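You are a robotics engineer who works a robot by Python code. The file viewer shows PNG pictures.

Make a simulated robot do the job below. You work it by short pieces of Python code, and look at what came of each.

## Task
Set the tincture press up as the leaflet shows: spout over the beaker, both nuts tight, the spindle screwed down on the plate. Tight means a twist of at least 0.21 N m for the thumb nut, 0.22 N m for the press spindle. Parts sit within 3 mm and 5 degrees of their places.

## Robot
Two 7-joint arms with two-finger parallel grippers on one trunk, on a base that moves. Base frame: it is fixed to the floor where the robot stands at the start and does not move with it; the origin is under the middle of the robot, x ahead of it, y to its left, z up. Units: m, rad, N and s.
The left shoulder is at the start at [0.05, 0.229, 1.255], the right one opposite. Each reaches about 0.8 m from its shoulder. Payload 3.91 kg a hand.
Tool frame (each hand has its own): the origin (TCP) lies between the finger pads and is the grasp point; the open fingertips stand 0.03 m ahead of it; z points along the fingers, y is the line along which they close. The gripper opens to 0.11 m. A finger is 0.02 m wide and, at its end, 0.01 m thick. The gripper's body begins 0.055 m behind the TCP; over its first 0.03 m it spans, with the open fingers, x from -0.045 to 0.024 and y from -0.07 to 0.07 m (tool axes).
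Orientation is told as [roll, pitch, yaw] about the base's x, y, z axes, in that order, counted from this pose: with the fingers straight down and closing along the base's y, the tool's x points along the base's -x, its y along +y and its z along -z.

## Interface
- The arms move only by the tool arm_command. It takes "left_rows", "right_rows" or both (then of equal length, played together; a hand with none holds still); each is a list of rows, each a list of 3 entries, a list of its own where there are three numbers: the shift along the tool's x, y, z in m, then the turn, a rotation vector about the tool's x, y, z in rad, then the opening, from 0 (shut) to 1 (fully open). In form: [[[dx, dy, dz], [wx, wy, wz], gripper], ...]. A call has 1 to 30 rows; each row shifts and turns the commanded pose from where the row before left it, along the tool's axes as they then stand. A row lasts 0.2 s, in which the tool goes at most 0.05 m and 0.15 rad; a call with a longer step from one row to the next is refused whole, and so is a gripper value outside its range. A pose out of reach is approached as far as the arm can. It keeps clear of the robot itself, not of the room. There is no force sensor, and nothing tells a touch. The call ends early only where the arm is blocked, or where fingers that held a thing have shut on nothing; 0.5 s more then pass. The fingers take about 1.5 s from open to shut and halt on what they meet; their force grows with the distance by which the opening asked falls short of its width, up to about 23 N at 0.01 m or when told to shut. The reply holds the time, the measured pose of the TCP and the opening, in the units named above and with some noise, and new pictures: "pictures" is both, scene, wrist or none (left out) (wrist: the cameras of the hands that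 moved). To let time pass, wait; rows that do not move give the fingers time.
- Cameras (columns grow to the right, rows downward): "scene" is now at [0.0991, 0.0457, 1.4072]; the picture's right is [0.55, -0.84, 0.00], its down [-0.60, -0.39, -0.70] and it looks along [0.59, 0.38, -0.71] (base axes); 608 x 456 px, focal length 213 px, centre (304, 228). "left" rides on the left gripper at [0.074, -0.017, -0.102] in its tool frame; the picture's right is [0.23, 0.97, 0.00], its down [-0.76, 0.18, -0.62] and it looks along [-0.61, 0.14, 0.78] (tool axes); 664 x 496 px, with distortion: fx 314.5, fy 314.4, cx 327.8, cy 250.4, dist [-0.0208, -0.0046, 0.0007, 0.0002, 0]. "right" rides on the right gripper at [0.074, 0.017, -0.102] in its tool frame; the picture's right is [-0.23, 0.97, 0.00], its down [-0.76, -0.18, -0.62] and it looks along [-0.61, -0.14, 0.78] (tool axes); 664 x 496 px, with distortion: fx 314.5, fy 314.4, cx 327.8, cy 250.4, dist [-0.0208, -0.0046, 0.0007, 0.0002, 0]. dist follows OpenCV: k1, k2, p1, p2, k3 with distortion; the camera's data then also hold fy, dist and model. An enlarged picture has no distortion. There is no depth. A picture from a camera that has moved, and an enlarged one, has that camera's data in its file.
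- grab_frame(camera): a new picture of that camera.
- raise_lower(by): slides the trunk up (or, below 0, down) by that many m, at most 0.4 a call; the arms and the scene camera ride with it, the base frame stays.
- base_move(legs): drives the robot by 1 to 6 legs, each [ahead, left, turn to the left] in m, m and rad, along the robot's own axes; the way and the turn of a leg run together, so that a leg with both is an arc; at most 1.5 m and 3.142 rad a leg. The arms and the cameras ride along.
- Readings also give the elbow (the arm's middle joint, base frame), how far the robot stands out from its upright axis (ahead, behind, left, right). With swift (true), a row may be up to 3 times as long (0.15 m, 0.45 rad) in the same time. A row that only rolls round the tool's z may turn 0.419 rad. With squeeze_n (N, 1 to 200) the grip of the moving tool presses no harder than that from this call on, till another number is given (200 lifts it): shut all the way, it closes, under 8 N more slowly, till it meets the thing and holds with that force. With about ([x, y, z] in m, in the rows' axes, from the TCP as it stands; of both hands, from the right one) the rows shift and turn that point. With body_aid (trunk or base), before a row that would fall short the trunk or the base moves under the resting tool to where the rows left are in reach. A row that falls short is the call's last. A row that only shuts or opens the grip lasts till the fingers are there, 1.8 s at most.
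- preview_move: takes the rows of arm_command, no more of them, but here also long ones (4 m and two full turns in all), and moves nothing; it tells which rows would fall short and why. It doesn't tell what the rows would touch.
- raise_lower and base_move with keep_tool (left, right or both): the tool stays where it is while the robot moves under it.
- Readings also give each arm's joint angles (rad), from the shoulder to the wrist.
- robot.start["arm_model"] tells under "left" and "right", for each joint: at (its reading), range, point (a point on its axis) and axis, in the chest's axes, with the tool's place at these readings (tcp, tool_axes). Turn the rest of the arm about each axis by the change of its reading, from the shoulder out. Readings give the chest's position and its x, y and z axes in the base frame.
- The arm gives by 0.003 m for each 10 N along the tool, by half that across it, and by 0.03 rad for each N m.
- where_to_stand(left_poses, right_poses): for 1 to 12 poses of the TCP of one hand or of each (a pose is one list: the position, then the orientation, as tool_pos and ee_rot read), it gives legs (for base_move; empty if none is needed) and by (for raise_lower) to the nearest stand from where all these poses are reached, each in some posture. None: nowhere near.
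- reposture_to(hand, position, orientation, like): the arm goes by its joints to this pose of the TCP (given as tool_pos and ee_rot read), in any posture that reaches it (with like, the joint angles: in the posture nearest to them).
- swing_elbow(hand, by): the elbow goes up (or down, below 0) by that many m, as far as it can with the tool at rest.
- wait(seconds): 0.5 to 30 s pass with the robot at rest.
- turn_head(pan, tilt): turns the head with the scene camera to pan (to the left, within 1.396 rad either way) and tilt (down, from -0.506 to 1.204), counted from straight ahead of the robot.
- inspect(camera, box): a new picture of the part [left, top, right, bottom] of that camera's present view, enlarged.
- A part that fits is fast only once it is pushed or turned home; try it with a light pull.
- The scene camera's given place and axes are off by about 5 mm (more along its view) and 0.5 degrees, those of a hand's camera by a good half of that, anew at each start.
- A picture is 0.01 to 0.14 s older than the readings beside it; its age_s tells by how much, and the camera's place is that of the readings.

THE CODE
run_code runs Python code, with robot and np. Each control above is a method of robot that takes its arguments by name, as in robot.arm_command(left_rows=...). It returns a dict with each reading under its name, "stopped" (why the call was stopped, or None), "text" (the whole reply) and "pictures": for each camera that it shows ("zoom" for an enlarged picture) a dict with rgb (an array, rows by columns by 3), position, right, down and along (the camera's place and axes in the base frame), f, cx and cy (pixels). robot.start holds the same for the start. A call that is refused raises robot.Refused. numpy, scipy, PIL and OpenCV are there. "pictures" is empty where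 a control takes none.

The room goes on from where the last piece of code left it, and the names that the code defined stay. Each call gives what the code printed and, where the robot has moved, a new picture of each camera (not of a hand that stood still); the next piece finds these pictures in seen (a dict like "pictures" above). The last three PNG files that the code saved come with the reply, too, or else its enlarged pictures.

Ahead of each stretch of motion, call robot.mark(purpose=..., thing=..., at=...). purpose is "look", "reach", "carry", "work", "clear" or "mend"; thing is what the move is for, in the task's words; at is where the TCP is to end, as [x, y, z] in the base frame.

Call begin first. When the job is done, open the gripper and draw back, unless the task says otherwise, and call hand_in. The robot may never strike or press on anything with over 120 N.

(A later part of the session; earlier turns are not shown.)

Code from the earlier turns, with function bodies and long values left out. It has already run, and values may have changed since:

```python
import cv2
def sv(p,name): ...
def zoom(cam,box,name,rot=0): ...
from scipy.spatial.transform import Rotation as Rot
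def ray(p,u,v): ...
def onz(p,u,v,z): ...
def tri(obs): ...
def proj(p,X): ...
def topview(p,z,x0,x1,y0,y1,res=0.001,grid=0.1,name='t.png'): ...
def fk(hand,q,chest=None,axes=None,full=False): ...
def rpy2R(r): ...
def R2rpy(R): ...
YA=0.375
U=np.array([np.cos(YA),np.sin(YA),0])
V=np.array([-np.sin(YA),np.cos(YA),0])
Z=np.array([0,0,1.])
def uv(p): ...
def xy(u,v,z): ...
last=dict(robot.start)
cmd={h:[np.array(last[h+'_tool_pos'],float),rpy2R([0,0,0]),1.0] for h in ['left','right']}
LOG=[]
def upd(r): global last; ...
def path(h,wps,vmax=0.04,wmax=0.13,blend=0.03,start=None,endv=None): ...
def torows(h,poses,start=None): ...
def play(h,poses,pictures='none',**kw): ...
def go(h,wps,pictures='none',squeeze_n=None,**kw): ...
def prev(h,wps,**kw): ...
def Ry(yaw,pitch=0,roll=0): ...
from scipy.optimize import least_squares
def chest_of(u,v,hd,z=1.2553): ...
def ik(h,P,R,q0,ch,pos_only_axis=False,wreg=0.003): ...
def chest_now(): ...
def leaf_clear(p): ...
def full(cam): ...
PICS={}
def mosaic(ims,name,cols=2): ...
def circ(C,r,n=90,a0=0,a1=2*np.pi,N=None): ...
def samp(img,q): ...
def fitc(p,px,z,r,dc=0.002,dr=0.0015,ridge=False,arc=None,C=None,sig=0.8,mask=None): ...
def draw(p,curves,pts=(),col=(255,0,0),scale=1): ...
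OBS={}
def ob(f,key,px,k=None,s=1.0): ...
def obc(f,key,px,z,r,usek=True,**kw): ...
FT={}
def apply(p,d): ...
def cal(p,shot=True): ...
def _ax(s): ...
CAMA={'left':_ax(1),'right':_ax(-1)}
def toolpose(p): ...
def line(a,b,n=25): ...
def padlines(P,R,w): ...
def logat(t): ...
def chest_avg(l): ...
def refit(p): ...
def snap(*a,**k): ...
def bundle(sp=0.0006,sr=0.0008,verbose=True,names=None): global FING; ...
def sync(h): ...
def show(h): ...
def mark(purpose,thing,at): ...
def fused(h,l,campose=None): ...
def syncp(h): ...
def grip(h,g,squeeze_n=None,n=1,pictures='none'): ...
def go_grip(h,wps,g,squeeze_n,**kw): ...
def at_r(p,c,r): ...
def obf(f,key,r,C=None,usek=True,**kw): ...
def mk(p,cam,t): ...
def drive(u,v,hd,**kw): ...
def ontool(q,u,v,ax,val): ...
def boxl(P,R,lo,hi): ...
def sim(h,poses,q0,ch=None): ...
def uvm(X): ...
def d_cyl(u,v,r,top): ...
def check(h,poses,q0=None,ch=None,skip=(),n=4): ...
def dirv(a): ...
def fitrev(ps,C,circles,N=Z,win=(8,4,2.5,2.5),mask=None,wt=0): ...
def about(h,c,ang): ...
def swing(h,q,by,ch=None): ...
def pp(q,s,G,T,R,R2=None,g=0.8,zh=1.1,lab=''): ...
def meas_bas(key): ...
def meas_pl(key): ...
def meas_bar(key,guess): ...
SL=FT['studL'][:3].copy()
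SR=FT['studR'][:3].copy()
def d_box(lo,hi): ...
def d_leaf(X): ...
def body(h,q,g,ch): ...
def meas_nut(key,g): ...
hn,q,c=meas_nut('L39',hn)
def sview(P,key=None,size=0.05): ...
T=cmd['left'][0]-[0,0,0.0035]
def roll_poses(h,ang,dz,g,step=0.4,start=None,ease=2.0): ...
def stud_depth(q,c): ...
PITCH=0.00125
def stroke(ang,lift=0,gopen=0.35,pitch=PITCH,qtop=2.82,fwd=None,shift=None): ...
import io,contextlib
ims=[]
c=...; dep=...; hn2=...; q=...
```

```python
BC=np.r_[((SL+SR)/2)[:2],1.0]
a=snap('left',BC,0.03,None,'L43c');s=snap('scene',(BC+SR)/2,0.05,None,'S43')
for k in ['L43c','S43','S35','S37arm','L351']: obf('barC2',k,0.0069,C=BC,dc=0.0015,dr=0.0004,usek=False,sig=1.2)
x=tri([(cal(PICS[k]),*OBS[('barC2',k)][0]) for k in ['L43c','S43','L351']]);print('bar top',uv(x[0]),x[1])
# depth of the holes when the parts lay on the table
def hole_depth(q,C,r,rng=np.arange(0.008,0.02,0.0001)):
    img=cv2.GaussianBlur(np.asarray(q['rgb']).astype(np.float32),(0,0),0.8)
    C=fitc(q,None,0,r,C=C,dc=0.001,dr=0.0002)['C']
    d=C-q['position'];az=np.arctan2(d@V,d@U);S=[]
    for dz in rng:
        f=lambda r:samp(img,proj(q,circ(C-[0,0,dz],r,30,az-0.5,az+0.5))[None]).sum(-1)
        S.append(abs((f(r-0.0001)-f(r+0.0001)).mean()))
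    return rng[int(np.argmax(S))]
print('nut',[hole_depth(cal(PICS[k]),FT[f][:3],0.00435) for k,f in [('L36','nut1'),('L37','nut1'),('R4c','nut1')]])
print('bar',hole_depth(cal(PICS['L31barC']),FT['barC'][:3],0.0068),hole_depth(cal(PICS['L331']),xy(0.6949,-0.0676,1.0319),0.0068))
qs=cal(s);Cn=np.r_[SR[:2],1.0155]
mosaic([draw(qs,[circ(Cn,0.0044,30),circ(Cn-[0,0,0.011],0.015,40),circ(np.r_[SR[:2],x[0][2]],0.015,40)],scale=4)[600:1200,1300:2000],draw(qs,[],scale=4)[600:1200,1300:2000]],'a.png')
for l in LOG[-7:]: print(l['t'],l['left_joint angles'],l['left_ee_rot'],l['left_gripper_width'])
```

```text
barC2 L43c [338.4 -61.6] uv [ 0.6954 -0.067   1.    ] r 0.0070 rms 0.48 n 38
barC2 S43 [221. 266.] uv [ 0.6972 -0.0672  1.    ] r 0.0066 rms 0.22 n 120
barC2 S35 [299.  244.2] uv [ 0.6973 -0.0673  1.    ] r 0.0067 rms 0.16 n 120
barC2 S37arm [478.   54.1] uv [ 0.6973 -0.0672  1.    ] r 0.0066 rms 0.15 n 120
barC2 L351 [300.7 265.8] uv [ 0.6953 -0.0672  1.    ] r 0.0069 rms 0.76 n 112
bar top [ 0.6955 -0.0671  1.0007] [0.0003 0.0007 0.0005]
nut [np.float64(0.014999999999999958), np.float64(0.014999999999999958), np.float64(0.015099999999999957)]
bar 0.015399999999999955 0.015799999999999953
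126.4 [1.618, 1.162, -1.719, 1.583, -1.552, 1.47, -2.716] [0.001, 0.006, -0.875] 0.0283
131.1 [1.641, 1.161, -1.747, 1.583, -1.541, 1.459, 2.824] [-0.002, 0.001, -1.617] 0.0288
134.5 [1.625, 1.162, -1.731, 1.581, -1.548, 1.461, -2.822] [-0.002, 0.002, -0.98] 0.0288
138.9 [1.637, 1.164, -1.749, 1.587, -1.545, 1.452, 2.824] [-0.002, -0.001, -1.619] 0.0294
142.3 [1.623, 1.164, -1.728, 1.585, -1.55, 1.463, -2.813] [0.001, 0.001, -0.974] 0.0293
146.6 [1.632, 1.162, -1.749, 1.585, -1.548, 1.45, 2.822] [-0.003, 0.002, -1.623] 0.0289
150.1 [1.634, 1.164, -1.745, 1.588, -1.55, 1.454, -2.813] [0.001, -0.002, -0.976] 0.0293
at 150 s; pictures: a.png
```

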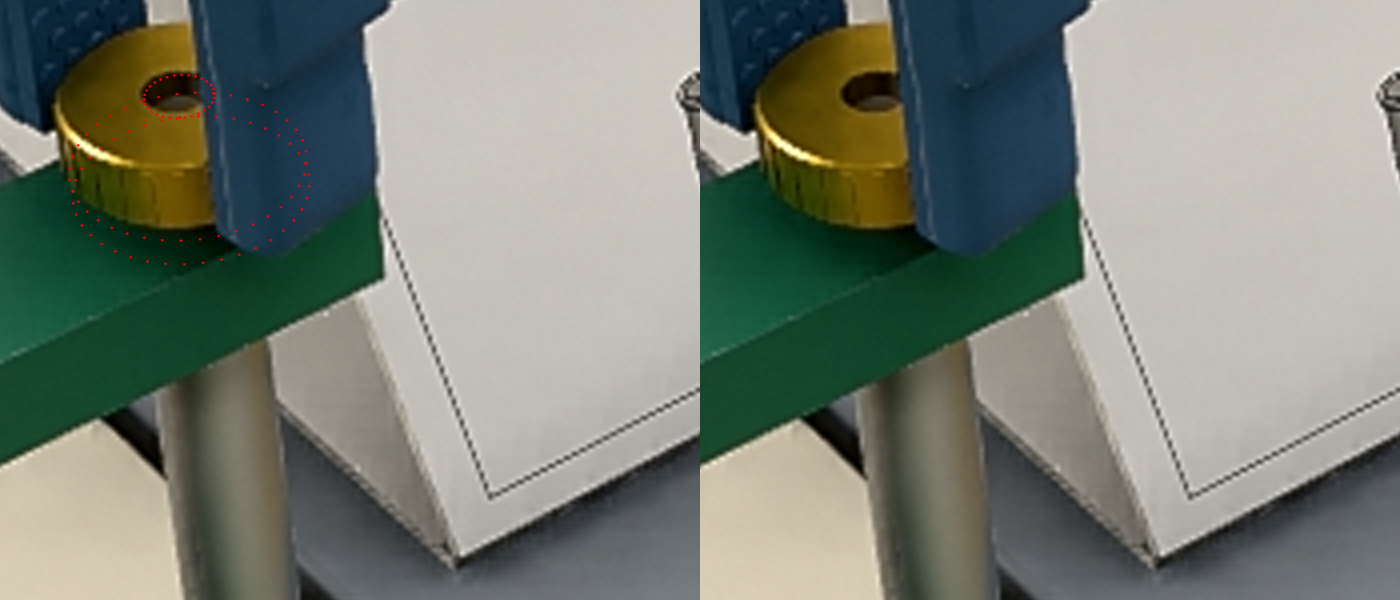

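```python
def cam_rot(A,B,rows=(0,260)):
    """rotation of the hand between two full pictures, in tool axes, from the background"""
    a=cv2.cvtColor(np.asarray(A['rgb']).astype(np.uint8),cv2.COLOR_RGB2GRAY);b=cv2.cvtColor(np.asarray(B['rgb']).astype(np.uint8),cv2.COLOR_RGB2GRAY)
    m=np.zeros_like(a);m[rows[0]+8:rows[1],8:-8]=255;m[150:,215:440]=0
    p0=cv2.goodFeaturesToTrack(a,150,0.02,8,mask=m);p1,st,_=cv2.calcOpticalFlowPyrLK(a,b,p0,None,winSize=(17,17))
    Ax=np.stack([A['right'],A['down'],A['along']],1)
    d0=np.array([CAMA['left']@Ax.T@ray(A,*p)[1] for p in p0[st[:,0]==1,0]]);d1=np.array([CAMA['left']@Ax.T@ray(A,*p)[1] for p in p1[st[:,0]==1,0]])
    s=least_squares(lambda w:(Rot.from_rotvec(w).apply(d1)-d0).ravel(),np.zeros(3),loss='cauchy',f_scale=0.0005,xtol=1e-12,gtol=1e-15);return s.x,len(d0)
A=full('left');q0=np.array(last['left_joint angles'])
mark('clear','first thumb nut',cmd['left'][0])
r=grip('left',0.38)
B_=full('left');print(cam_rot(A,B_),np.array(last['left_joint angles'])-q0)
hn2,q,c=meas_nut('L44',np.array([0.0002,-0.0001,0.021]));print(stud_depth(q,c))
```

```text
left t 150.7 uvz [ 0.6959 -0.1534  1.0372] err mm(uvz) [-0.  -0.6  1.4] rpy [ 0.0002  0.0003 -0.9826] rerr [0.0003 0.     0.0014] w 0.0421 
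   q [ 1.634  1.164 -1.745  1.588 -1.548  1.454 -2.819] elbow [0.7069 0.1462 1.2591] trunk [-0.476, 0.027] stopped None
(array([0.0005, 0.0006, 0.0055]), 130) [ 0.     0.     0.     0.     0.002  0.    -0.006]
nut hole [ 0.6963 -0.1532  1.0161] tool [0.0001 0.0003 0.021 ] r 0.00436 rms 0.14
(np.float64(0.002899999999999991), np.float64(-0.002), 229, -138)
at 151 s; pictures: scene, left, 438_zoom.png
```

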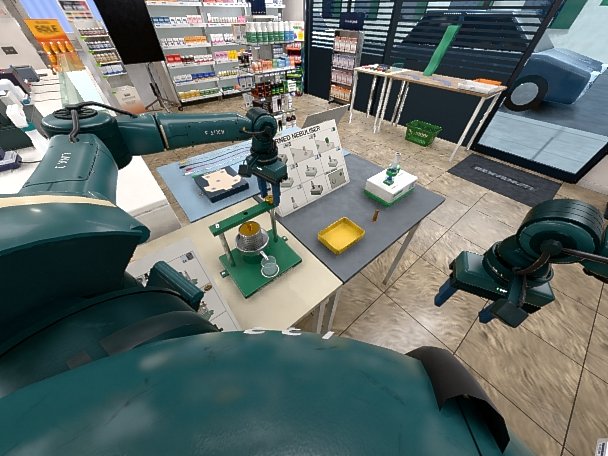

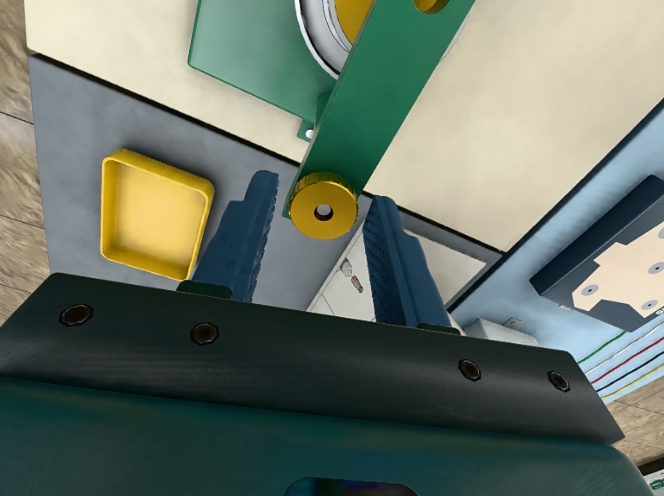

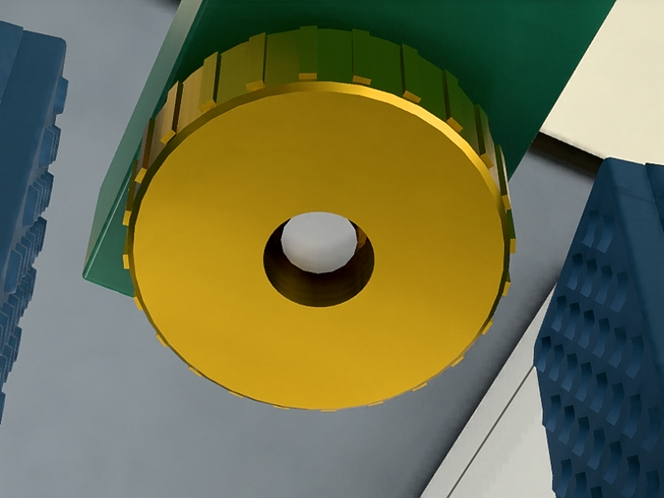

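```python
N2=FT['nut2'][:3].copy();Gn2=np.r_[N2[:2],0.835];Rn2=Ry(YA+1.75)
syncp('left');T=cmd['left'][0];y0=R2rpy(cmd['left'][1])[2]-YA;print(y0)
ps=path('left',[(T+[0,0,0.045],Ry(YA+y0+0.35),0.4),(xy(0.80,-0.03,1.09),Ry(YA-0.1),0.42),(xy(0.89,0.25,1.04),Ry(YA+1.25),0.42),(Gn2+[0,0,0.13]+0.003*V,Rn2,0.42),(Gn2+[0,0,0.03],Rn2,0.42)],blend=[0.025,0.08,0.08,0.05],wmax=0.145);check('left',ps+[(Gn2,Rn2,0.42)],n=7)
t=robot.preview_move(left_rows=torows('left',ps[1:][-29:]+[(Gn2,Rn2,0.42)]))['text'];print(t)
```

```text
-1.3589999999999995
  rows 28 clear: [(('fing', 'postR'), np.float64(0.014), 0), (('fing', 'bar'), np.float64(0.015), 0), (('upper', 'leaflet'), np.float64(0.021), 27), (('cam', 'spindle'), np.float64(0.036), 27), (('body', 'spindle'), np.float64(0.036), 27), (('fing', 'block'), np.float64(0.037), 27), (('fore', 'leaflet'), np.float64(0.039), 27)]
  qend [ 2.34  2.08 -2.51  0.67 -1.61  1.16 -1.36] elbow [0.6365 0.3652 1.1469] err 0.0000 q7 range [-2.77 -1.22]
every row is in reach
at 151 s; pictures: scene
```

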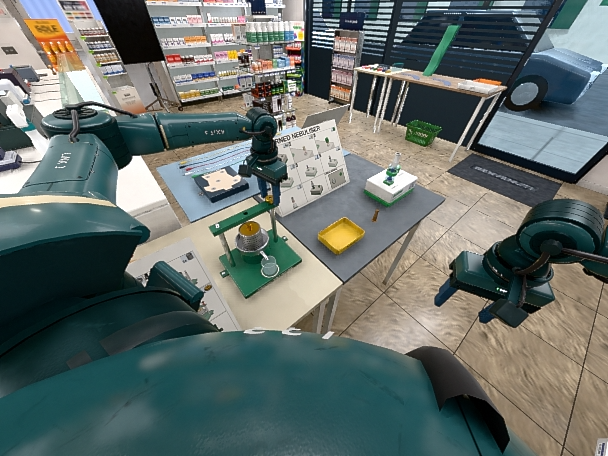

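```python
Pv=Gn2+[0,0,0.16]
ps=path('left',[(T+[0,0,0.045],Ry(YA+y0+0.35),0.4),(xy(0.80,-0.03,1.09),Ry(YA-0.1),0.42),(xy(0.89,0.27,1.06),Ry(YA+1.25),0.42),(Pv,Rn2,0.42)],blend=[0.025,0.08,0.08,0.05],wmax=0.145);qq=check('left',ps)
pd=path('left',[(Gn2,Rn2,0.42)],start=ps[-1],vmax=0.02)
for by in (0.04,0.06,0.08,0.1,0.115):
    q=swing('left',qq,by);print(by,q,uv(fk('left',q,*chest_avg(last),full=True)[2][3]));check('left',pd,q,n=4,skip=('spindle','block'))
```

```text
rows 24 clear: [(('fing', 'postR'), np.float64(0.014), 0), (('fing', 'bar'), np.float64(0.015), 0), (('fing', 'spindle'), np.float64(0.08), 22), (('fing', 'knob'), np.float64(0.085), 0)]
  qend [ 1.85  2.15 -1.81  1.06 -1.7   1.49 -1.2 ] elbow [0.614  0.416  1.2104] err 0.0000 q7 range [-2.77 -1.2 ]
0.04 [ 1.5653  2.1092 -1.8367  1.061  -1.4336  1.3368 -1.1979] [0.6203 0.4145 1.2519]
  rows 11 clear: [(('upper', 'leaflet'), np.float64(0.029), 10), (('fore', 'leaflet'), np.float64(0.046), 10), (('body', 'leaflet'), np.float64(0.21), 2), (('wrist', 'leaflet'), np.float64(0.236), 5)]
  qend [ 2.3   2.06 -2.57  0.67 -1.52  1.12 -1.36] elbow [0.6399 0.365  1.1541] err 0.0006 q7 range [-1.36 -1.2 ]
0.06 [ 1.4164  2.0884 -1.8436  1.0609 -1.2948  1.2583 -1.2151] [0.6251 0.4092 1.2721]
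  rows 11 clear: [(('upper', 'leaflet'), np.float64(0.029), 10), (('fore', 'leaflet'), np.float64(0.046), 10), (('body', 'leaflet'), np.float64(0.21), 2), (('wrist', 'leaflet'), np.float64(0.236), 5)]
  qend [ 2.3   2.06 -2.57  0.67 -1.52  1.12 -1.36] elbow [0.6399 0.365  1.1541] err 0.0007 q7 range [-1.36 -1.22]
0.08 [ 1.2669  2.0681 -1.8444  1.0609 -1.1552  1.1851 -1.2431] [0.6305 0.4012 1.2904]
  rows 11 clear: [(('upper', 'leaflet'), np.float64(0.029), 10), (('fore', 'leaflet'), np.float64(0.046), 10), (('body', 'leaflet'), np.float64(0.21), 2), (('wrist', 'leaflet'), np.float64(0.236), 4)]
  qend [ 2.3   2.05 -2.57  0.67 -1.52  1.12 -1.36] elbow [0.6399 0.365  1.1542] err 0.0008 q7 range [-1.37 -1.25]
0.1 [ 1.0769  2.0436 -1.8363  1.0609 -0.9758  1.1022 -1.2936] [0.6381 0.3879 1.3105]
  rows 11 clear: [(('upper', 'leaflet'), np.float64(0.115), 8), (('fore', 'leaflet'), np.float64(0.136), 7), (('body', 'leaflet'), np.float64(0.21), 2), (('wrist', 'leaflet'), np.float64(0.236), 4)]
  qend [ 1.42  1.66 -2.57  0.77 -0.15  0.81 -1.69] elbow [0.6901 0.3081 1.2425] err 0.1279 q7 range [-1.69 -1.3 ]
0.115 [ 0.9014  2.0229 -1.8202  1.0609 -0.8075  1.0373 -1.3533] [0.6455 0.3734 1.3257]
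  rows 11 clear: [(('upper', 'leaflet'), np.float64(0.093), 10), (('fore', 'leaflet'), np.float64(0.12), 10), (('body', 'leaflet'), np.float64(0.21), 2), (('wrist', 'leaflet'), np.float64(0.236), 4)]
  qend [ 0.68  1.46 -2.57  0.67  0.41  0.85 -1.88] elbow [0.6983 0.2727 1.2096] err 0.0000 q7 range [-1.88 -1.36]
at 151 s; pictures: none, as the robot has not moved
```

```python
P,Tm,pts,axs=fk('left',last['left_joint angles'],*chest_avg(last),full=True)
s=snap('scene',pts[3],0.2,None,'S44arm');q=cal(s);ax=axs[3]*np.sign(axs[3][2])
cs=[circ(pts[3]+ax*h,0.05,60,N=ax) for h in (-0.045,0.045)]
im1=draw(q,cs,[pts[3],pts[4]])
l=logat(104.7);P,Tm,pts,axs=fk('left',l['left_joint angles'],*chest_avg(l),full=True)
# the right arm's elbow, the same part, as the left camera saw it
e=snap('left',np.array(last['right_elbow']),0.3,None,'tmp')
print(uv(pts[3]),np.linalg.norm(pts[3]-pts[4]))
for hd,bv in [(-1.258,0.172),(-1.258,0.25),(-1.5,0.25),(-1.7,0.27),(-1.0,0.25)]:
  for dz in (0,0.024):
    ch=chest_of(0.169,bv,YA+hd,1.257+dz);out=[]
    for q3 in (-2.2,-2.5):
        f=lambda x:(lambda p,T:np.r_[p-Gn2,0.3*(T[:,2]+Z)])(*fk('left',np.r_[x[:2],q3,x[2:],0],*ch))
        so=least_squares(f,[2.2,2.1,0.7,-1.5,1.1]);qq=np.r_[so.x[:2],q3,so.x[2:],0];b=body('left',qq,0.4,ch)
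        pp_=fk('left',qq,*ch,full=True)
        out.append((np.round(uv(pp_[2][3]),3),np.round(uv(pp_[3][3]),2),[round(float(d_leaf(uvm(b[k][0])).min()-b[k][1]),3) for k in ('upper','fore')]))
    print(hd,bv,dz,*out)
mosaic([im1,draw(q,[])],'a.png')
```

```text
[0.7064 0.2154 1.2015] 0.09807656416496033
-1.258 0.172 0 (array([0.623, 0.355, 1.108]), array([-0.2 , -0.5 , -0.84]), [-0.017, -0.0]) (array([0.636, 0.367, 1.146]), array([-0.4 , -0.04, -0.91]), [0.021, 0.038])
-1.258 0.172 0.024 (array([0.63 , 0.334, 1.121]), array([-0.17, -0.61, -0.77]), [-0.005, 0.013]) (array([0.637, 0.346, 1.145]), array([-0.36, -0.25, -0.9 ]), [0.019, 0.036])
-1.258 0.25 0 (array([0.616, 0.407, 1.076]), array([-0.19, -0.67, -0.72]), [-0.043, -0.028]) (array([0.636, 0.435, 1.131]), array([-0.38, -0.15, -0.91]), [0.006, 0.025])
-1.258 0.25 0.024 (array([0.618, 0.39 , 1.09 ]), array([-0.18, -0.74, -0.65]), [-0.033, -0.018]) (array([0.632, 0.417, 1.129]), array([-0.37, -0.33, -0.87]), [0.003, 0.02])
-1.5 0.25 0 (array([0.633, 0.386, 1.139]), array([-0.38, -0.11, -0.92]), [0.014, 0.031]) (array([0.653, 0.38 , 1.179]), array([-0.48,  0.35, -0.81]), [0.055, 0.073])
-1.5 0.25 0.024 (array([0.635, 0.367, 1.143]), array([-0.37, -0.25, -0.9 ]), [0.017, 0.034]) (array([0.649, 0.368, 1.171]), array([-0.48,  0.17, -0.86]), [0.047, 0.064])
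-1.7 0.27 0 (array([0.64 , 0.34 , 1.149]), array([-0.42,  0.04, -0.91]), [0.023, 0.041]) (array([0.65 , 0.335, 1.167]), array([-0.49,  0.39, -0.78]), [0.043, 0.062])
-1.7 0.27 0.024 (array([0.649, 0.303, 1.152]), array([-0.41, -0.11, -0.91]), [0.028, 0.047]) (array([0.652, 0.303, 1.157]), array([-0.49,  0.21, -0.84]), [0.034, 0.054])
-1.0 0.25 0 (array([0.683, 0.423, 1.215]), array([-0.32,  0.76, -0.57]), [0.095, 0.116]) (array([0.687, 0.41 , 1.223]), array([-0.27,  0.85, -0.45]), [0.103, 0.124])
-1.0 0.25 0.024 (array([0.615, 0.352, 1.069]), array([ 0.08, -1.  , -0.01]), [-0.045, -0.029]) (array([0.689, 0.392, 1.227]), array([-0.24,  0.91, -0.33]), [0.109, 0.127])
at 151 s; pictures: a.png
```

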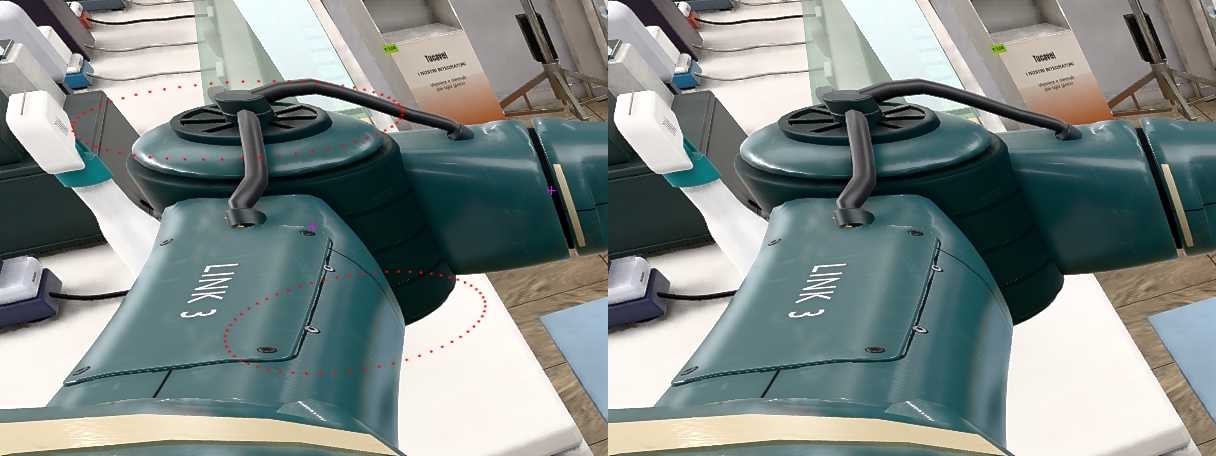

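```python
mark('reach','second thumb nut',Gn2)
r=play('left',ps)
SPN=xy(0.8673,0.2745,0.906)
e=snap('left',SPN,0.09,None,'L45sp')
r=upd(robot.swing_elbow(hand='left',by=0.06));show('left')
pd=path('left',[(Gn2+[0,0,0.035],Rn2,0.42)],vmax=0.03);check('left',pd,skip=('spindle','block'))
print(robot.preview_move(left_rows=torows('left',pd+[(Gn2,Rn2,0.42)]))['text'])
sv(e,'a.png')
```

```text
left t 156.1 uvz [0.9112 0.3792 0.9943] err mm(uvz) [ 0.1  1.5 -0.7] rpy [-0.0001  0.0005  2.1285] rerr [-0.0004 -0.0004  0.0035] w 0.0452 
   q [ 1.834  2.145 -1.812  1.054 -1.686  1.485 -1.199] elbow [0.6116 0.417  1.2131] trunk [-0.476, 0.027] stopped None
left t 157.3 uvz [0.9113 0.3786 0.9944] err mm(uvz) [ 0.1  0.8 -0.6] rpy [-0.0001  0.0004  2.1282] rerr [-0.0003 -0.0003  0.0032] w 0.0452 
   q [ 1.419  2.087 -1.847  1.056 -1.295  1.258 -1.216] elbow [0.6258 0.4105 1.2737] trunk [-0.476, 0.027] stopped None
  rows 7 clear: [(('upper', 'leaflet'), np.float64(0.086), 6), (('fore', 'leaflet'), np.float64(0.101), 6), (('body', 'leaflet'), np.float64(0.21), 0), (('wrist', 'leaflet'), np.float64(0.236), 5)]
  qend [ 1.87  1.95 -2.52  0.81 -1.15  1.02 -1.34] elbow [0.6509 0.3735 1.2106] err 0.0000 q7 range [-1.34 -1.22]
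every row is in reach
at 157 s; pictures: scene, left, a.png
```

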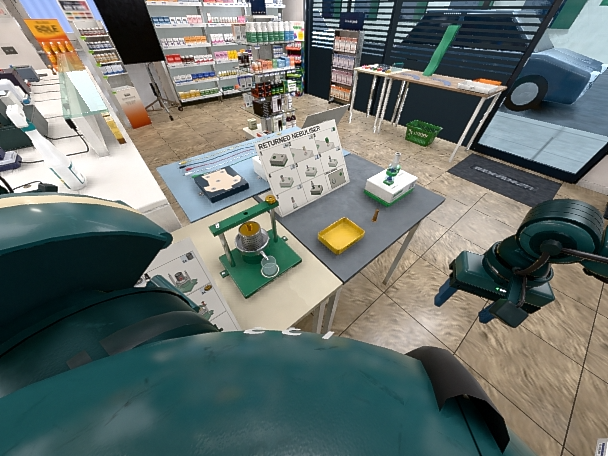

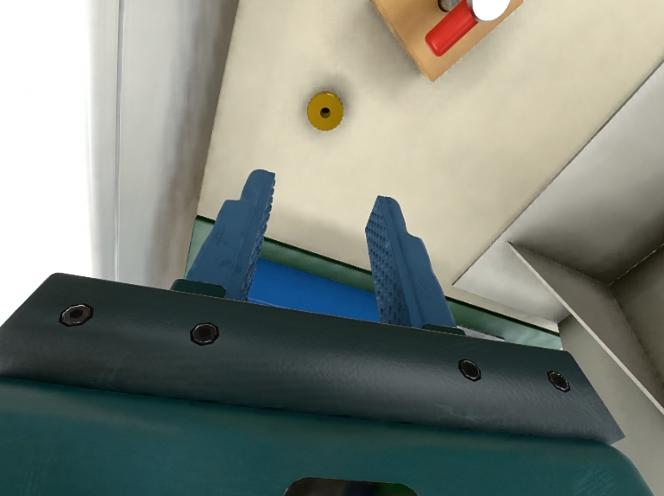

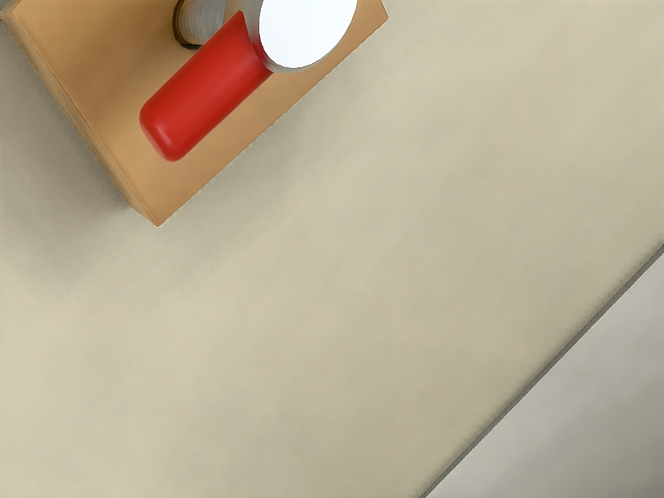

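```python
pd=path('left',[(Gn2+[0,0,0.018]-0.001*V,Rn2,0.4)],vmax=0.03)
r=play('left',pd);check('left',[(Gn2,Rn2,0.4)])
a=snap('left',N2,0.04,None,'L46');c=obf('nut2','L46',0.0043,usek=False,dc=0.002);print(uv(a['tool'][0]))
sv(a,'a.png')
```

```text
left t 159.2 uvz [0.9095 0.3777 0.8514] err mm(uvz) [-1.7  0.9 -1.6] rpy [0.0007 0.0003 2.1288] rerr [-0.0006  0.0004  0.0038] w 0.0452 
   q [ 2.103  2.011 -2.555  0.757 -1.356  1.077 -1.328] elbow [0.6429 0.3736 1.1816] trunk [-0.476, 0.027] stopped None
  rows 1 clear: [(('upper', 'leaflet'), np.float64(0.03), 0), (('body', 'spindle'), np.float64(0.035), 0), (('fing', 'block'), np.float64(0.036), 0), (('cam', 'spindle'), np.float64(0.038), 0)]
  qend [ 2.3   2.05 -2.57  0.67 -1.51  1.12 -1.37] elbow [0.6403 0.3649 1.1549] err 0.0023 q7 range [-1.37 -1.37]
nut2 L46 [296.7 253.9] uv [0.9114 0.3784 0.8148] r 0.0044 rms 0.12 n 120
[0.9097 0.3775 0.8516]
at 159 s; pictures: scene, left, a.png
```

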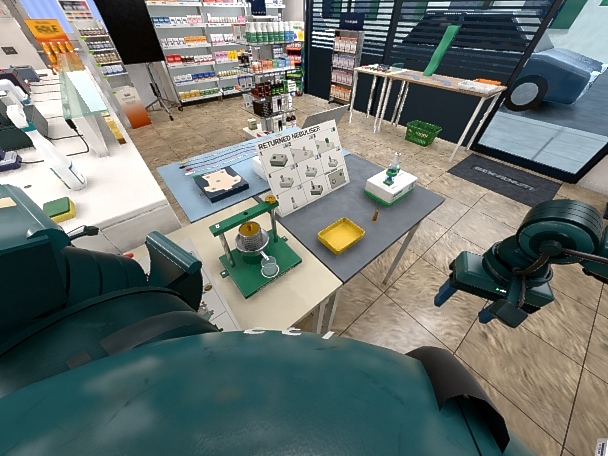

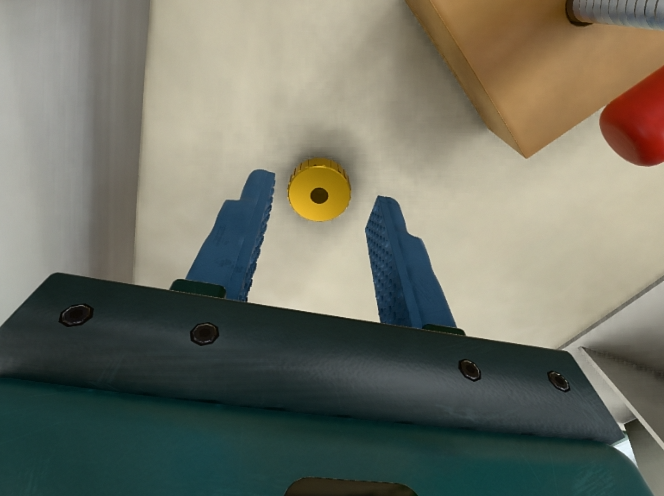

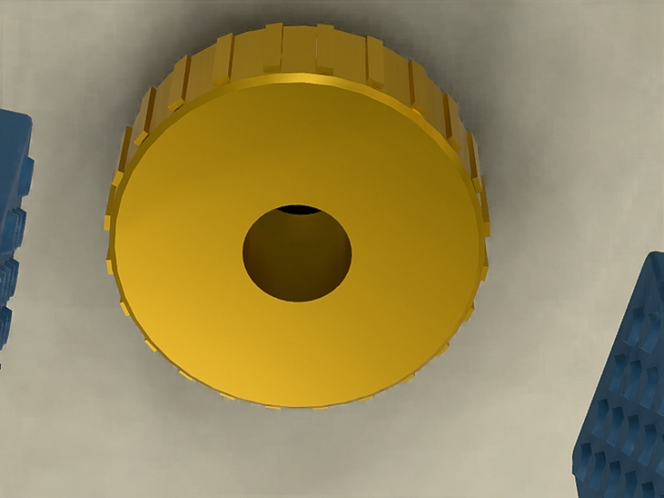

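```python
G=cmd['left'][0]+np.r_[c['C'][:2],0.8355]-a['tool'][0]
mark('reach','second thumb nut',G)
ps=path('left',[(G,Rn2,0.4)],vmax=0.012)
r=play('left',ps+[ps[-1],(G,Rn2,0),(G,Rn2,0)])
P,R=fused('left',last)
hn,q,c=meas_nut('L47',R.T@(N2-P))
syncp('left');G0=cmd['left'][0];Tn=SL+[0,0,0.073];yN=4.0
ps=path('left',[(G0+[0,0,0.15],Rn2,0),(xy(0.84,0.2,1.08),Ry(YA+2.7),0),(Tn+[0,0,0.03],Ry(YA+yN-0.1),0),(Tn,Ry(YA+yN),0)],blend=[0.05,0.08,0.025],vmax=0.035,wmax=0.145);check('left',ps,n=6)
print(robot.preview_move(left_rows=torows('left',ps))['text'])
```

```text
left t 161.1 uvz [0.911  0.378  0.8358] err mm(uvz) [-1.8  0.4 -1.1] rpy [0.0008 0.0013 2.1285] rerr [-0.0015 -0.      0.0035] w 0.0286 
   q [ 2.292  2.049 -2.578  0.67  -1.499  1.119 -1.365] elbow [0.6417 0.3651 1.1543] trunk [-0.476, 0.027] stopped None
nut hole [0.9112 0.3782 0.8149] tool [-0.0001 -0.0001  0.0209] r 0.00434 rms 0.13
  rows 22 clear: [(('body', 'spindle'), np.float64(0.036), 0), (('upper', 'leaflet'), np.float64(0.041), 0), (('fing', 'postL'), np.float64(0.042), 21), (('cam', 'spindle'), np.float64(0.046), 0), (('fing', 'block'), np.float64(0.047), 0), (('fing', 'bar'), np.float64(0.055), 21)]
  qend [ 1.5   1.73 -1.44  2.08 -1.53  1.62  2.47] elbow [0.6865 0.3175 1.261 ] err 0.0000 q7 range [-1.33  2.47]
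every row is in reach
at 161 s; pictures: scene, left, 458_zoom.png
```

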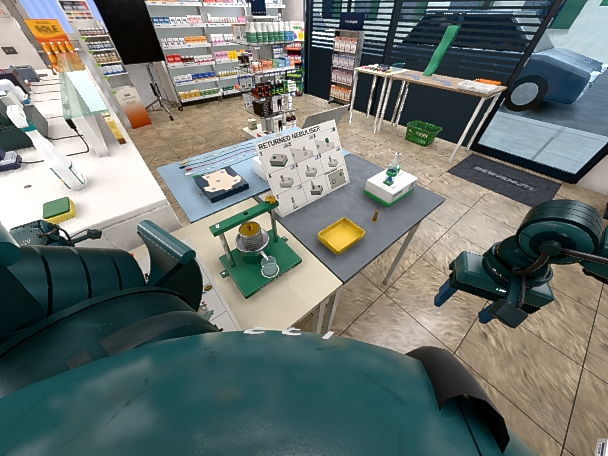

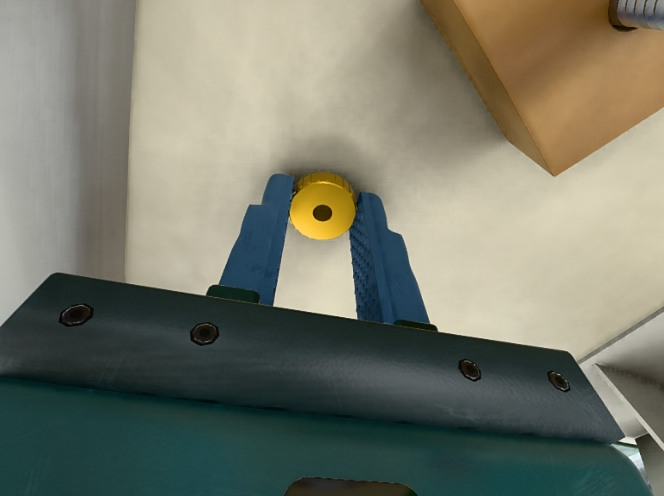

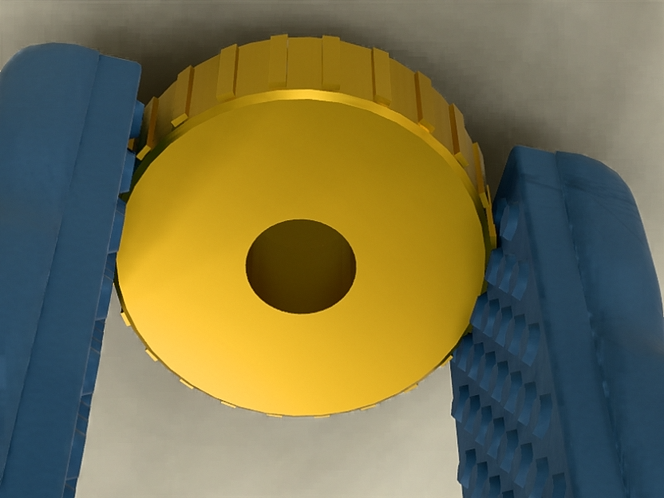

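```python
yN=4.3
ps=path('left',[(G0+[0,0,0.15],Rn2,0),(xy(0.84,0.2,1.08),Ry(YA+2.8),0),(Tn+[0,0,0.03],Ry(YA+yN-0.1),0),(Tn,Ry(YA+yN),0)],blend=[0.05,0.08,0.025],vmax=0.035,wmax=0.145)
mark('carry','second thumb nut',SL+[0,0,0.028])
r=play('left',ps)
hn,q,c=meas_nut('L48',hn)
b=snap('left',SL,0.06,None,'L48s');cs=obf('studL','L48s',0.003,usek=False,dc=0.0015,dr=0.0002);print(uv(SL),uv(b['tool'][0]))
e=snap('left',BC,0.05,None,'L48c');obf('barC2','L48c',0.0069,C=np.r_[BC[:2],1.0007],dc=0.0015,dr=0.0004,usek=False,sig=1.2)
f=snap('left',SR,0.05,None,'L48r')
mosaic([draw(q,[circ(c['C'],c['r'])]),draw(cal(b),[circ(cs['C'],0.003),circ(cs['C']-[0,0,0.012],0.004)]),e,f],'a.png')
```

```text
left t 166.3 uvz [0.696  0.0175 1.0856] err mm(uvz) [ 1.8  0.3 -0.1] rpy [-0.0023  0.0013 -1.6115] rerr [ 0.0014  0.0022 -0.0033] w 0.0286 
   q [ 1.557  1.731 -1.492  2.077 -1.536  1.628  2.761] elbow [0.6869 0.3187 1.2616] trunk [-0.476, 0.027] stopped None
nut hole [0.6958 0.0179 1.0645] tool [ 0.0001 -0.0002  0.0209] r 0.00433 rms 0.13
studL L48s [317.1 249.1] uv [0.6942 0.0165 1.0127] r 0.0030 rms 0.13 n 102
[0.6942 0.0172 1.0127] [0.696  0.0177 1.0854]
barC2 L48c [320.7 261.9] uv [ 0.6956 -0.0682  1.0007] r 0.0070 rms 0.44 n 85
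at 166 s; pictures: scene, left, a.png
```

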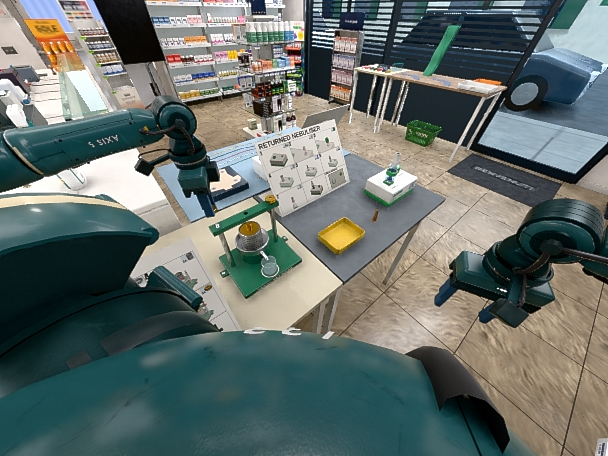

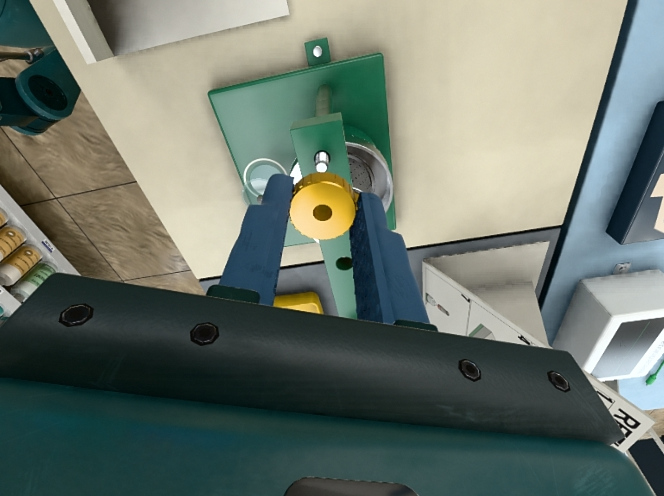

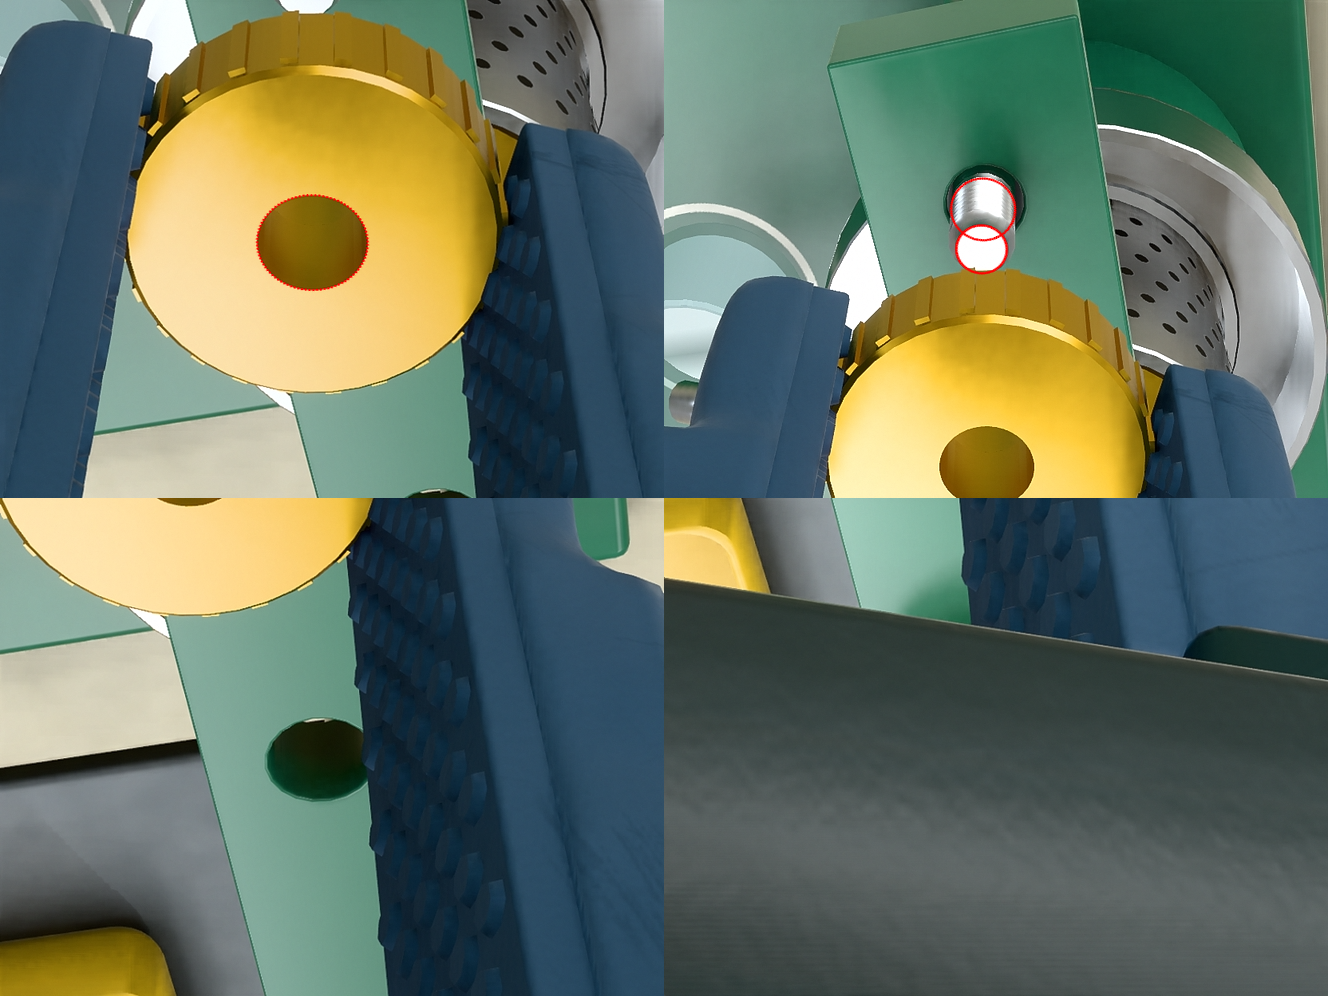

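```python
T=cmd['left'][0]+xy(-0.0015,-0.0011,1.0186-1.0645)
r=go('left',[(T+[0,0,0.026],None,0),(T,None,0)],vmax=0.01,endv=5,blend=0.005)
hn2,q,c=meas_nut('L49',hn);d=stud_depth(q,c);print(d)
mosaic([q,sview(SL)],'a.png')
```

```text
left t 168.1 uvz [0.695  0.0143 1.0485] err mm(uvz) [ 2.3 -1.8  8.8] rpy [ 0.0037 -0.0013 -1.602 ] rerr [-0.0014 -0.0037  0.0062] w 0.0285 
   q [ 1.482  1.721 -1.555  2.075 -1.595  1.499  2.779] elbow [0.684  0.3128 1.2562] trunk [-0.476, 0.027] stopped None
nut hole [0.6946 0.0135 1.0276] tool [-0.0006  0.0002  0.0209] r 0.00411 rms 0.59
(np.float64(0.009449999999999981), np.float64(-0.0017000000000000006), 7, -321)
at 168 s; pictures: scene, left, a.png
```

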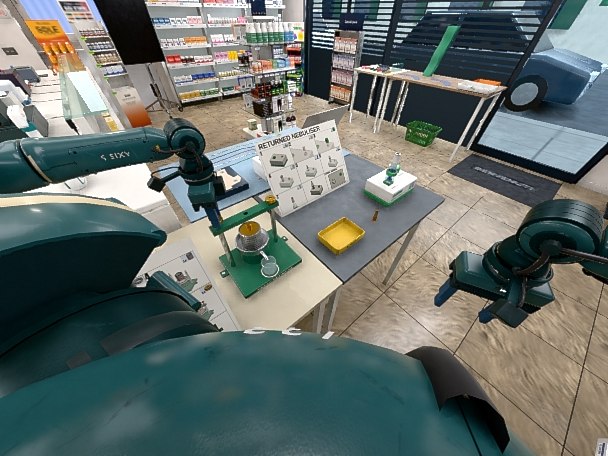

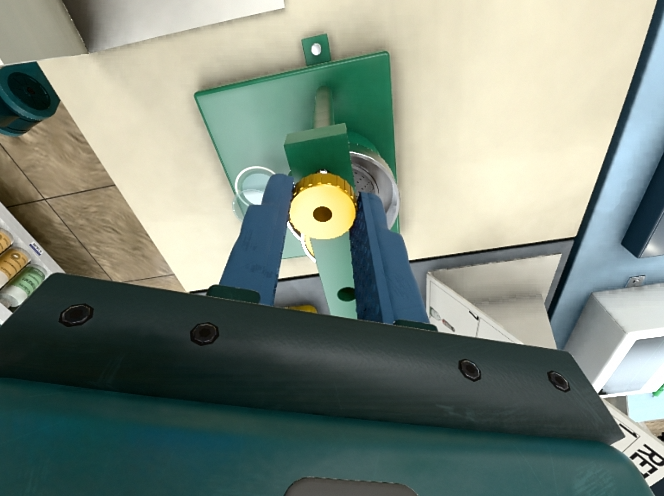

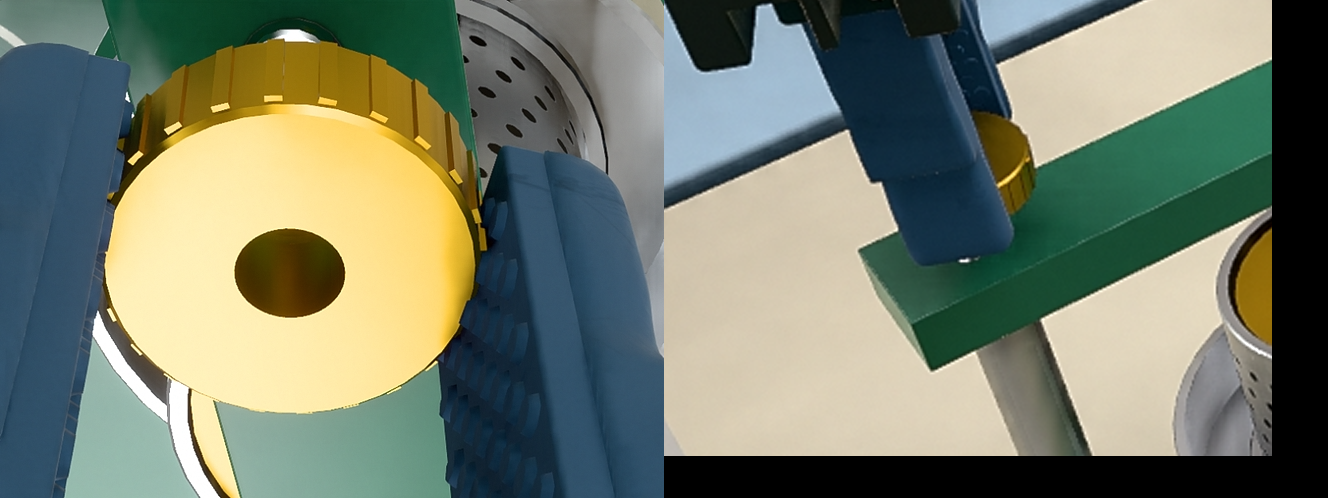

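```python
T1=cmd['left'][0]+[0,0,0.0115]
mark('mend','second thumb nut',T1)
r=go('left',[(T1,None,0)],vmax=0.008)
def rect_shift(pa,pb,C,half=(0.02,0.016),res=0.0001):
    """shift of the plane patch around C as seen in pb against pa (uv)"""
    us=np.arange(-half[0],half[0],res);vs=np.arange(-half[1],half[1],res);G=C+us[:,None,None]*U+vs[None,:,None]*V
    out=[]
    for p in (pa,pb):
        im=samp(np.asarray(p['rgb']).astype(np.float32),proj(p,G.reshape(-1,3)).reshape(len(us),len(vs),2));out.append(im)
    return out
NUTM=[(0,0.00435),(0,0.0141),(-0.0008,0.0149,[(20,140)])]
def nut_state(key,N0):
    P,R=fused('left',last);a=snap('left',P+R@[0.003,0,0.032],0.055,None,key);q=cal(a);P,R=a['tool']
    C,N,X=fitrev(q,P+R@[-0.0005,0,0.0209],NUTM[:2],N=R@N0,win=(8,5,3,2),wt=0);print('in tool',R.T@(C-P),R.T@N,'bottom',uv(C-0.015*N))
    return q,C,N,X
q0=cal(PICS['L48']);P,R=q0['tool']
for rr in (0.014,0.015): print(fitc(q0,None,0,rr,C=P+R@hn,dc=0.0002,dr=0.0004)['r'])
C,N,X=fitrev(q0,P+R@hn,NUTM[:2],win=(4,3,2));print(R.T@(C-P),R.T@N)
q,C,N,X=nut_state('L50',np.array([-0.1,0,-0.995]))
e=snap('left',np.r_[SL[:2],1.0007]+0.008*V,0.05,None,'L50e')
ims=rect_shift(cal(PICS['L48s']),cal(e),np.r_[SL[:2],1.0007]+0.008*V)
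mosaic([draw(q,[X]),e]+ims,'a.png')
```

```text
left t 169.4 uvz [0.6937 0.0153 1.0524] err mm(uvz) [ 1.  -0.8  1.2] rpy [-0.0041  0.0016 -1.6047] rerr [0.0017 0.0041 0.0035] w 0.0285 
   q [ 1.485  1.723 -1.541  2.079 -1.583  1.52   2.777] elbow [0.6847 0.3125 1.2566] trunk [-0.476, 0.027] stopped None
0.014422924776196068
0.014428110972842405
   fit [0.6962 0.0195 1.0672] axis [ 0.0007 -0.0047  1.    ] med 0.63 n 354
[ 0.0017 -0.0005  0.0183] [-0.0023 -0.0001 -1.    ]
   fit [0.6936 0.0168 1.0349] axis [-0.0292 -0.0949  0.9951] med 0.61 n 355
in tool [ 0.0014 -0.0005  0.0175] [-0.0968  0.0067 -0.9953] bottom [0.694  0.0182 1.02  ]
at 169 s; pictures: scene, left, a.png
```

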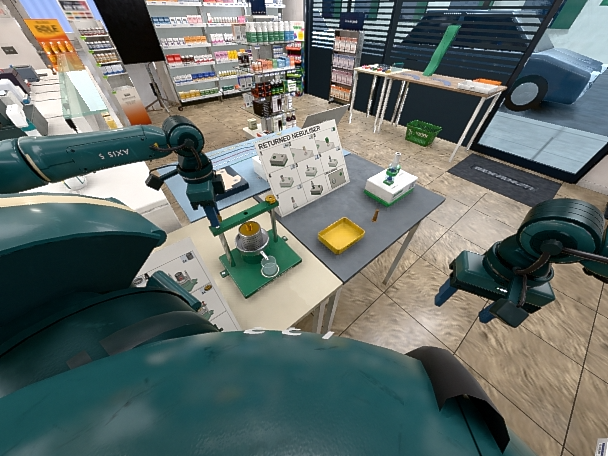

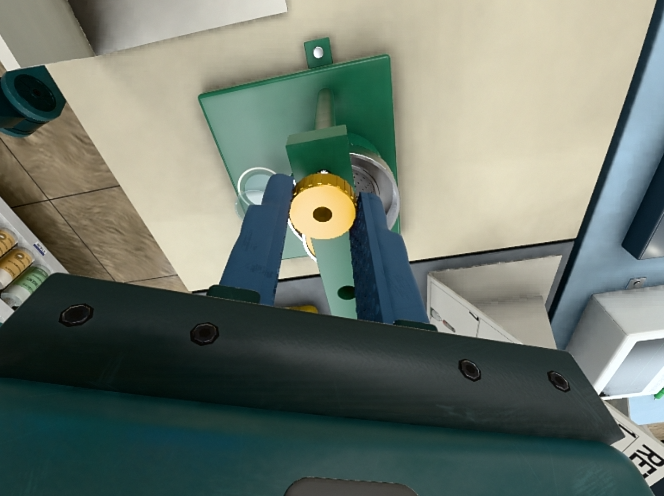

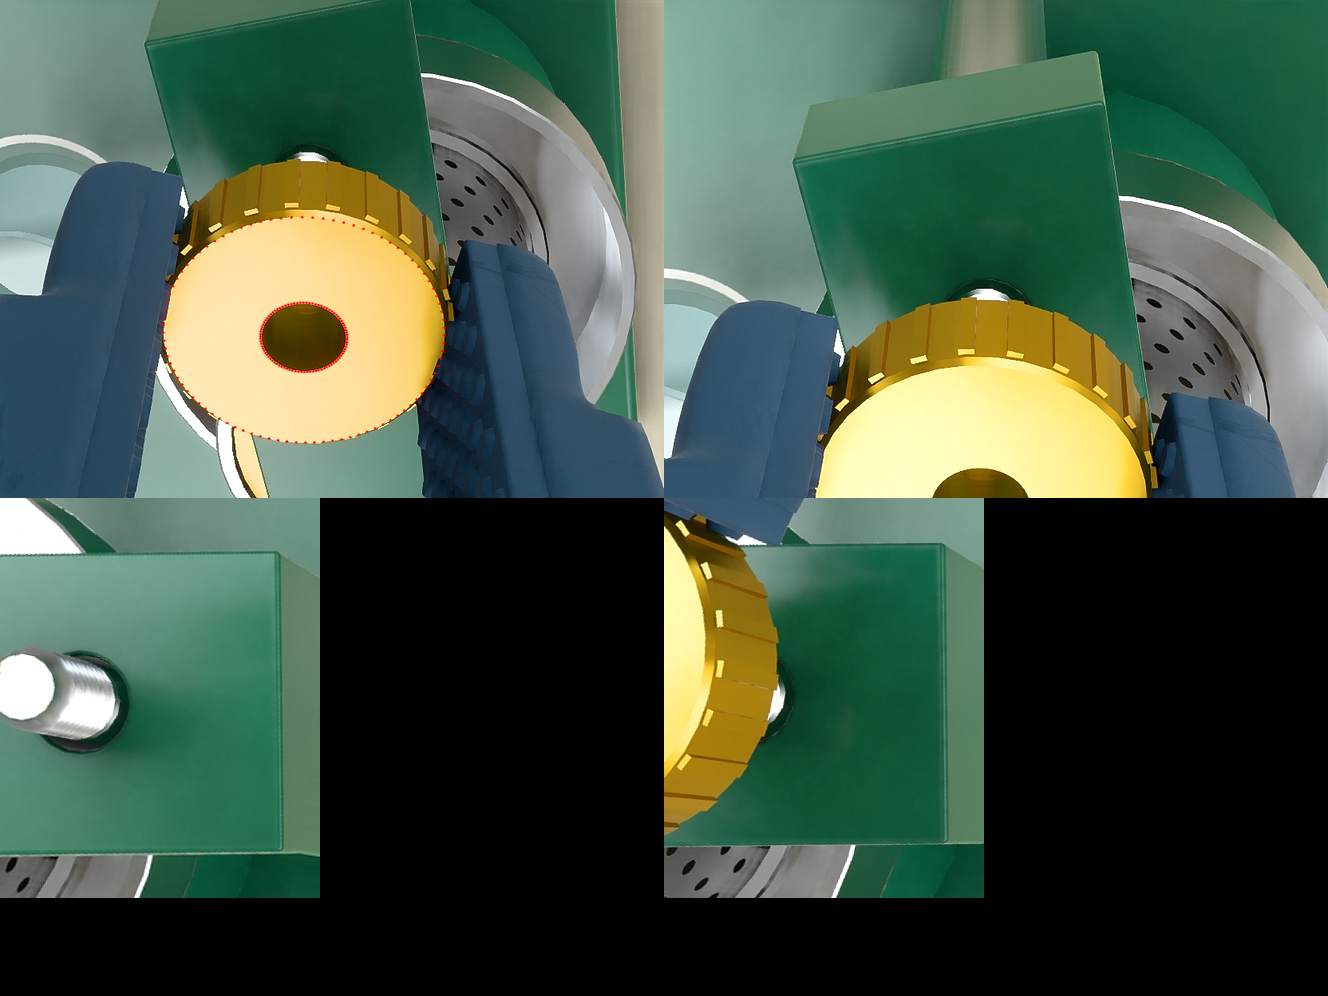

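```python
NUTM=[(0,0.00435),(0,0.01442)]
def bar_edges(p):
    im=rect_shift(p,p,np.r_[SL[:2],1.0007]+0.008*V)[0];im=cv2.GaussianBlur(im,(0,0),1.5)
    gu=np.linalg.norm(np.diff(im[:,200:255].mean(1),axis=0),axis=1);gv=np.linalg.norm(np.diff(im[90:310].mean(0),axis=0),axis=1)
    return np.array([np.argmax(gu[20:85])+20,np.argmax(gu[320:385])+320,np.argmax(gv[245:315])+245])*1e-4
E0=bar_edges(cal(PICS['L48s']));ST0=cs['C'].copy()
def nut_vs_stud(key,N0):
    q,C,N,X=nut_state(key,N0)
    e=snap('left',np.r_[SL[:2],1.0007]+0.008*V,0.055,None,key+'e');E=bar_edges(cal(e))-E0
    S=ST0+xy(E[:2].mean(),E[2],0);d=S-(C-0.015*N);print('edges',E,'stud',uv(S),'stud-nutbottom mm',np.round(uv(d)*1000,2))
    mosaic([draw(q,[X]),sview(SL)]+rect_shift(cal(PICS['L48s']),cal(e),np.r_[SL[:2],1.0007]+0.008*V),'a.png')
    return q,C,N,d
q,C,N,d=nut_vs_stud('L50',np.array([-0.095,0,-0.995]))
off=cmd['left'][0]-q['tool'][0]
P1,R1=about('left',C-0.015*N+off,np.cross(N,Z));P1=P1+np.r_[d[:2],-0.0025]
r=go('left',[(P1,R1,0)],vmax=0.005,wmax=0.05)
q,C,N,d=nut_vs_stud('L51',np.array([-0.095,0,-0.995]))
```

```text
fit [0.6933 0.0152 1.0323] axis [-0.0296 -0.0947  0.9951] med 0.20 n 354
in tool [-0.0002 -0.0001  0.02  ] [-0.0968  0.0063 -0.9953] bottom [0.6937 0.0166 1.0174]
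edges [-0.0012 -0.0009  0.0001] stud [0.6932 0.0166 1.0127] stud-nutbottom mm [-0.55 -0.06 -4.76]
left t 170.4 uvz [0.6951 0.0192 1.0496] err mm(uvz) [ 2.  -0.2  0.9] rpy [ 0.0115 -0.0982 -1.6046] rerr [ 0.0004 -0.0006  0.0042] w 0.0285 
   q [ 1.555  1.799 -1.616  2.101 -1.569  1.422  2.721] elbow [0.6763 0.3383 1.2546] trunk [-0.476, 0.027] stopped None
   fit [0.6942 0.0172 1.0296] axis [-0.004   0.0026  1.    ] med 0.20 n 358
in tool [-0.0002 -0.0001  0.0201] [-0.0968  0.0068 -0.9953] bottom [0.6943 0.0172 1.0146]
edges [-0.0003 -0.0002 -0.0005] stud [0.694  0.016  1.0127] stud-nutbottom mm [-0.34 -1.2  -1.92]
at 170 s; pictures: scene, left, a.png
```

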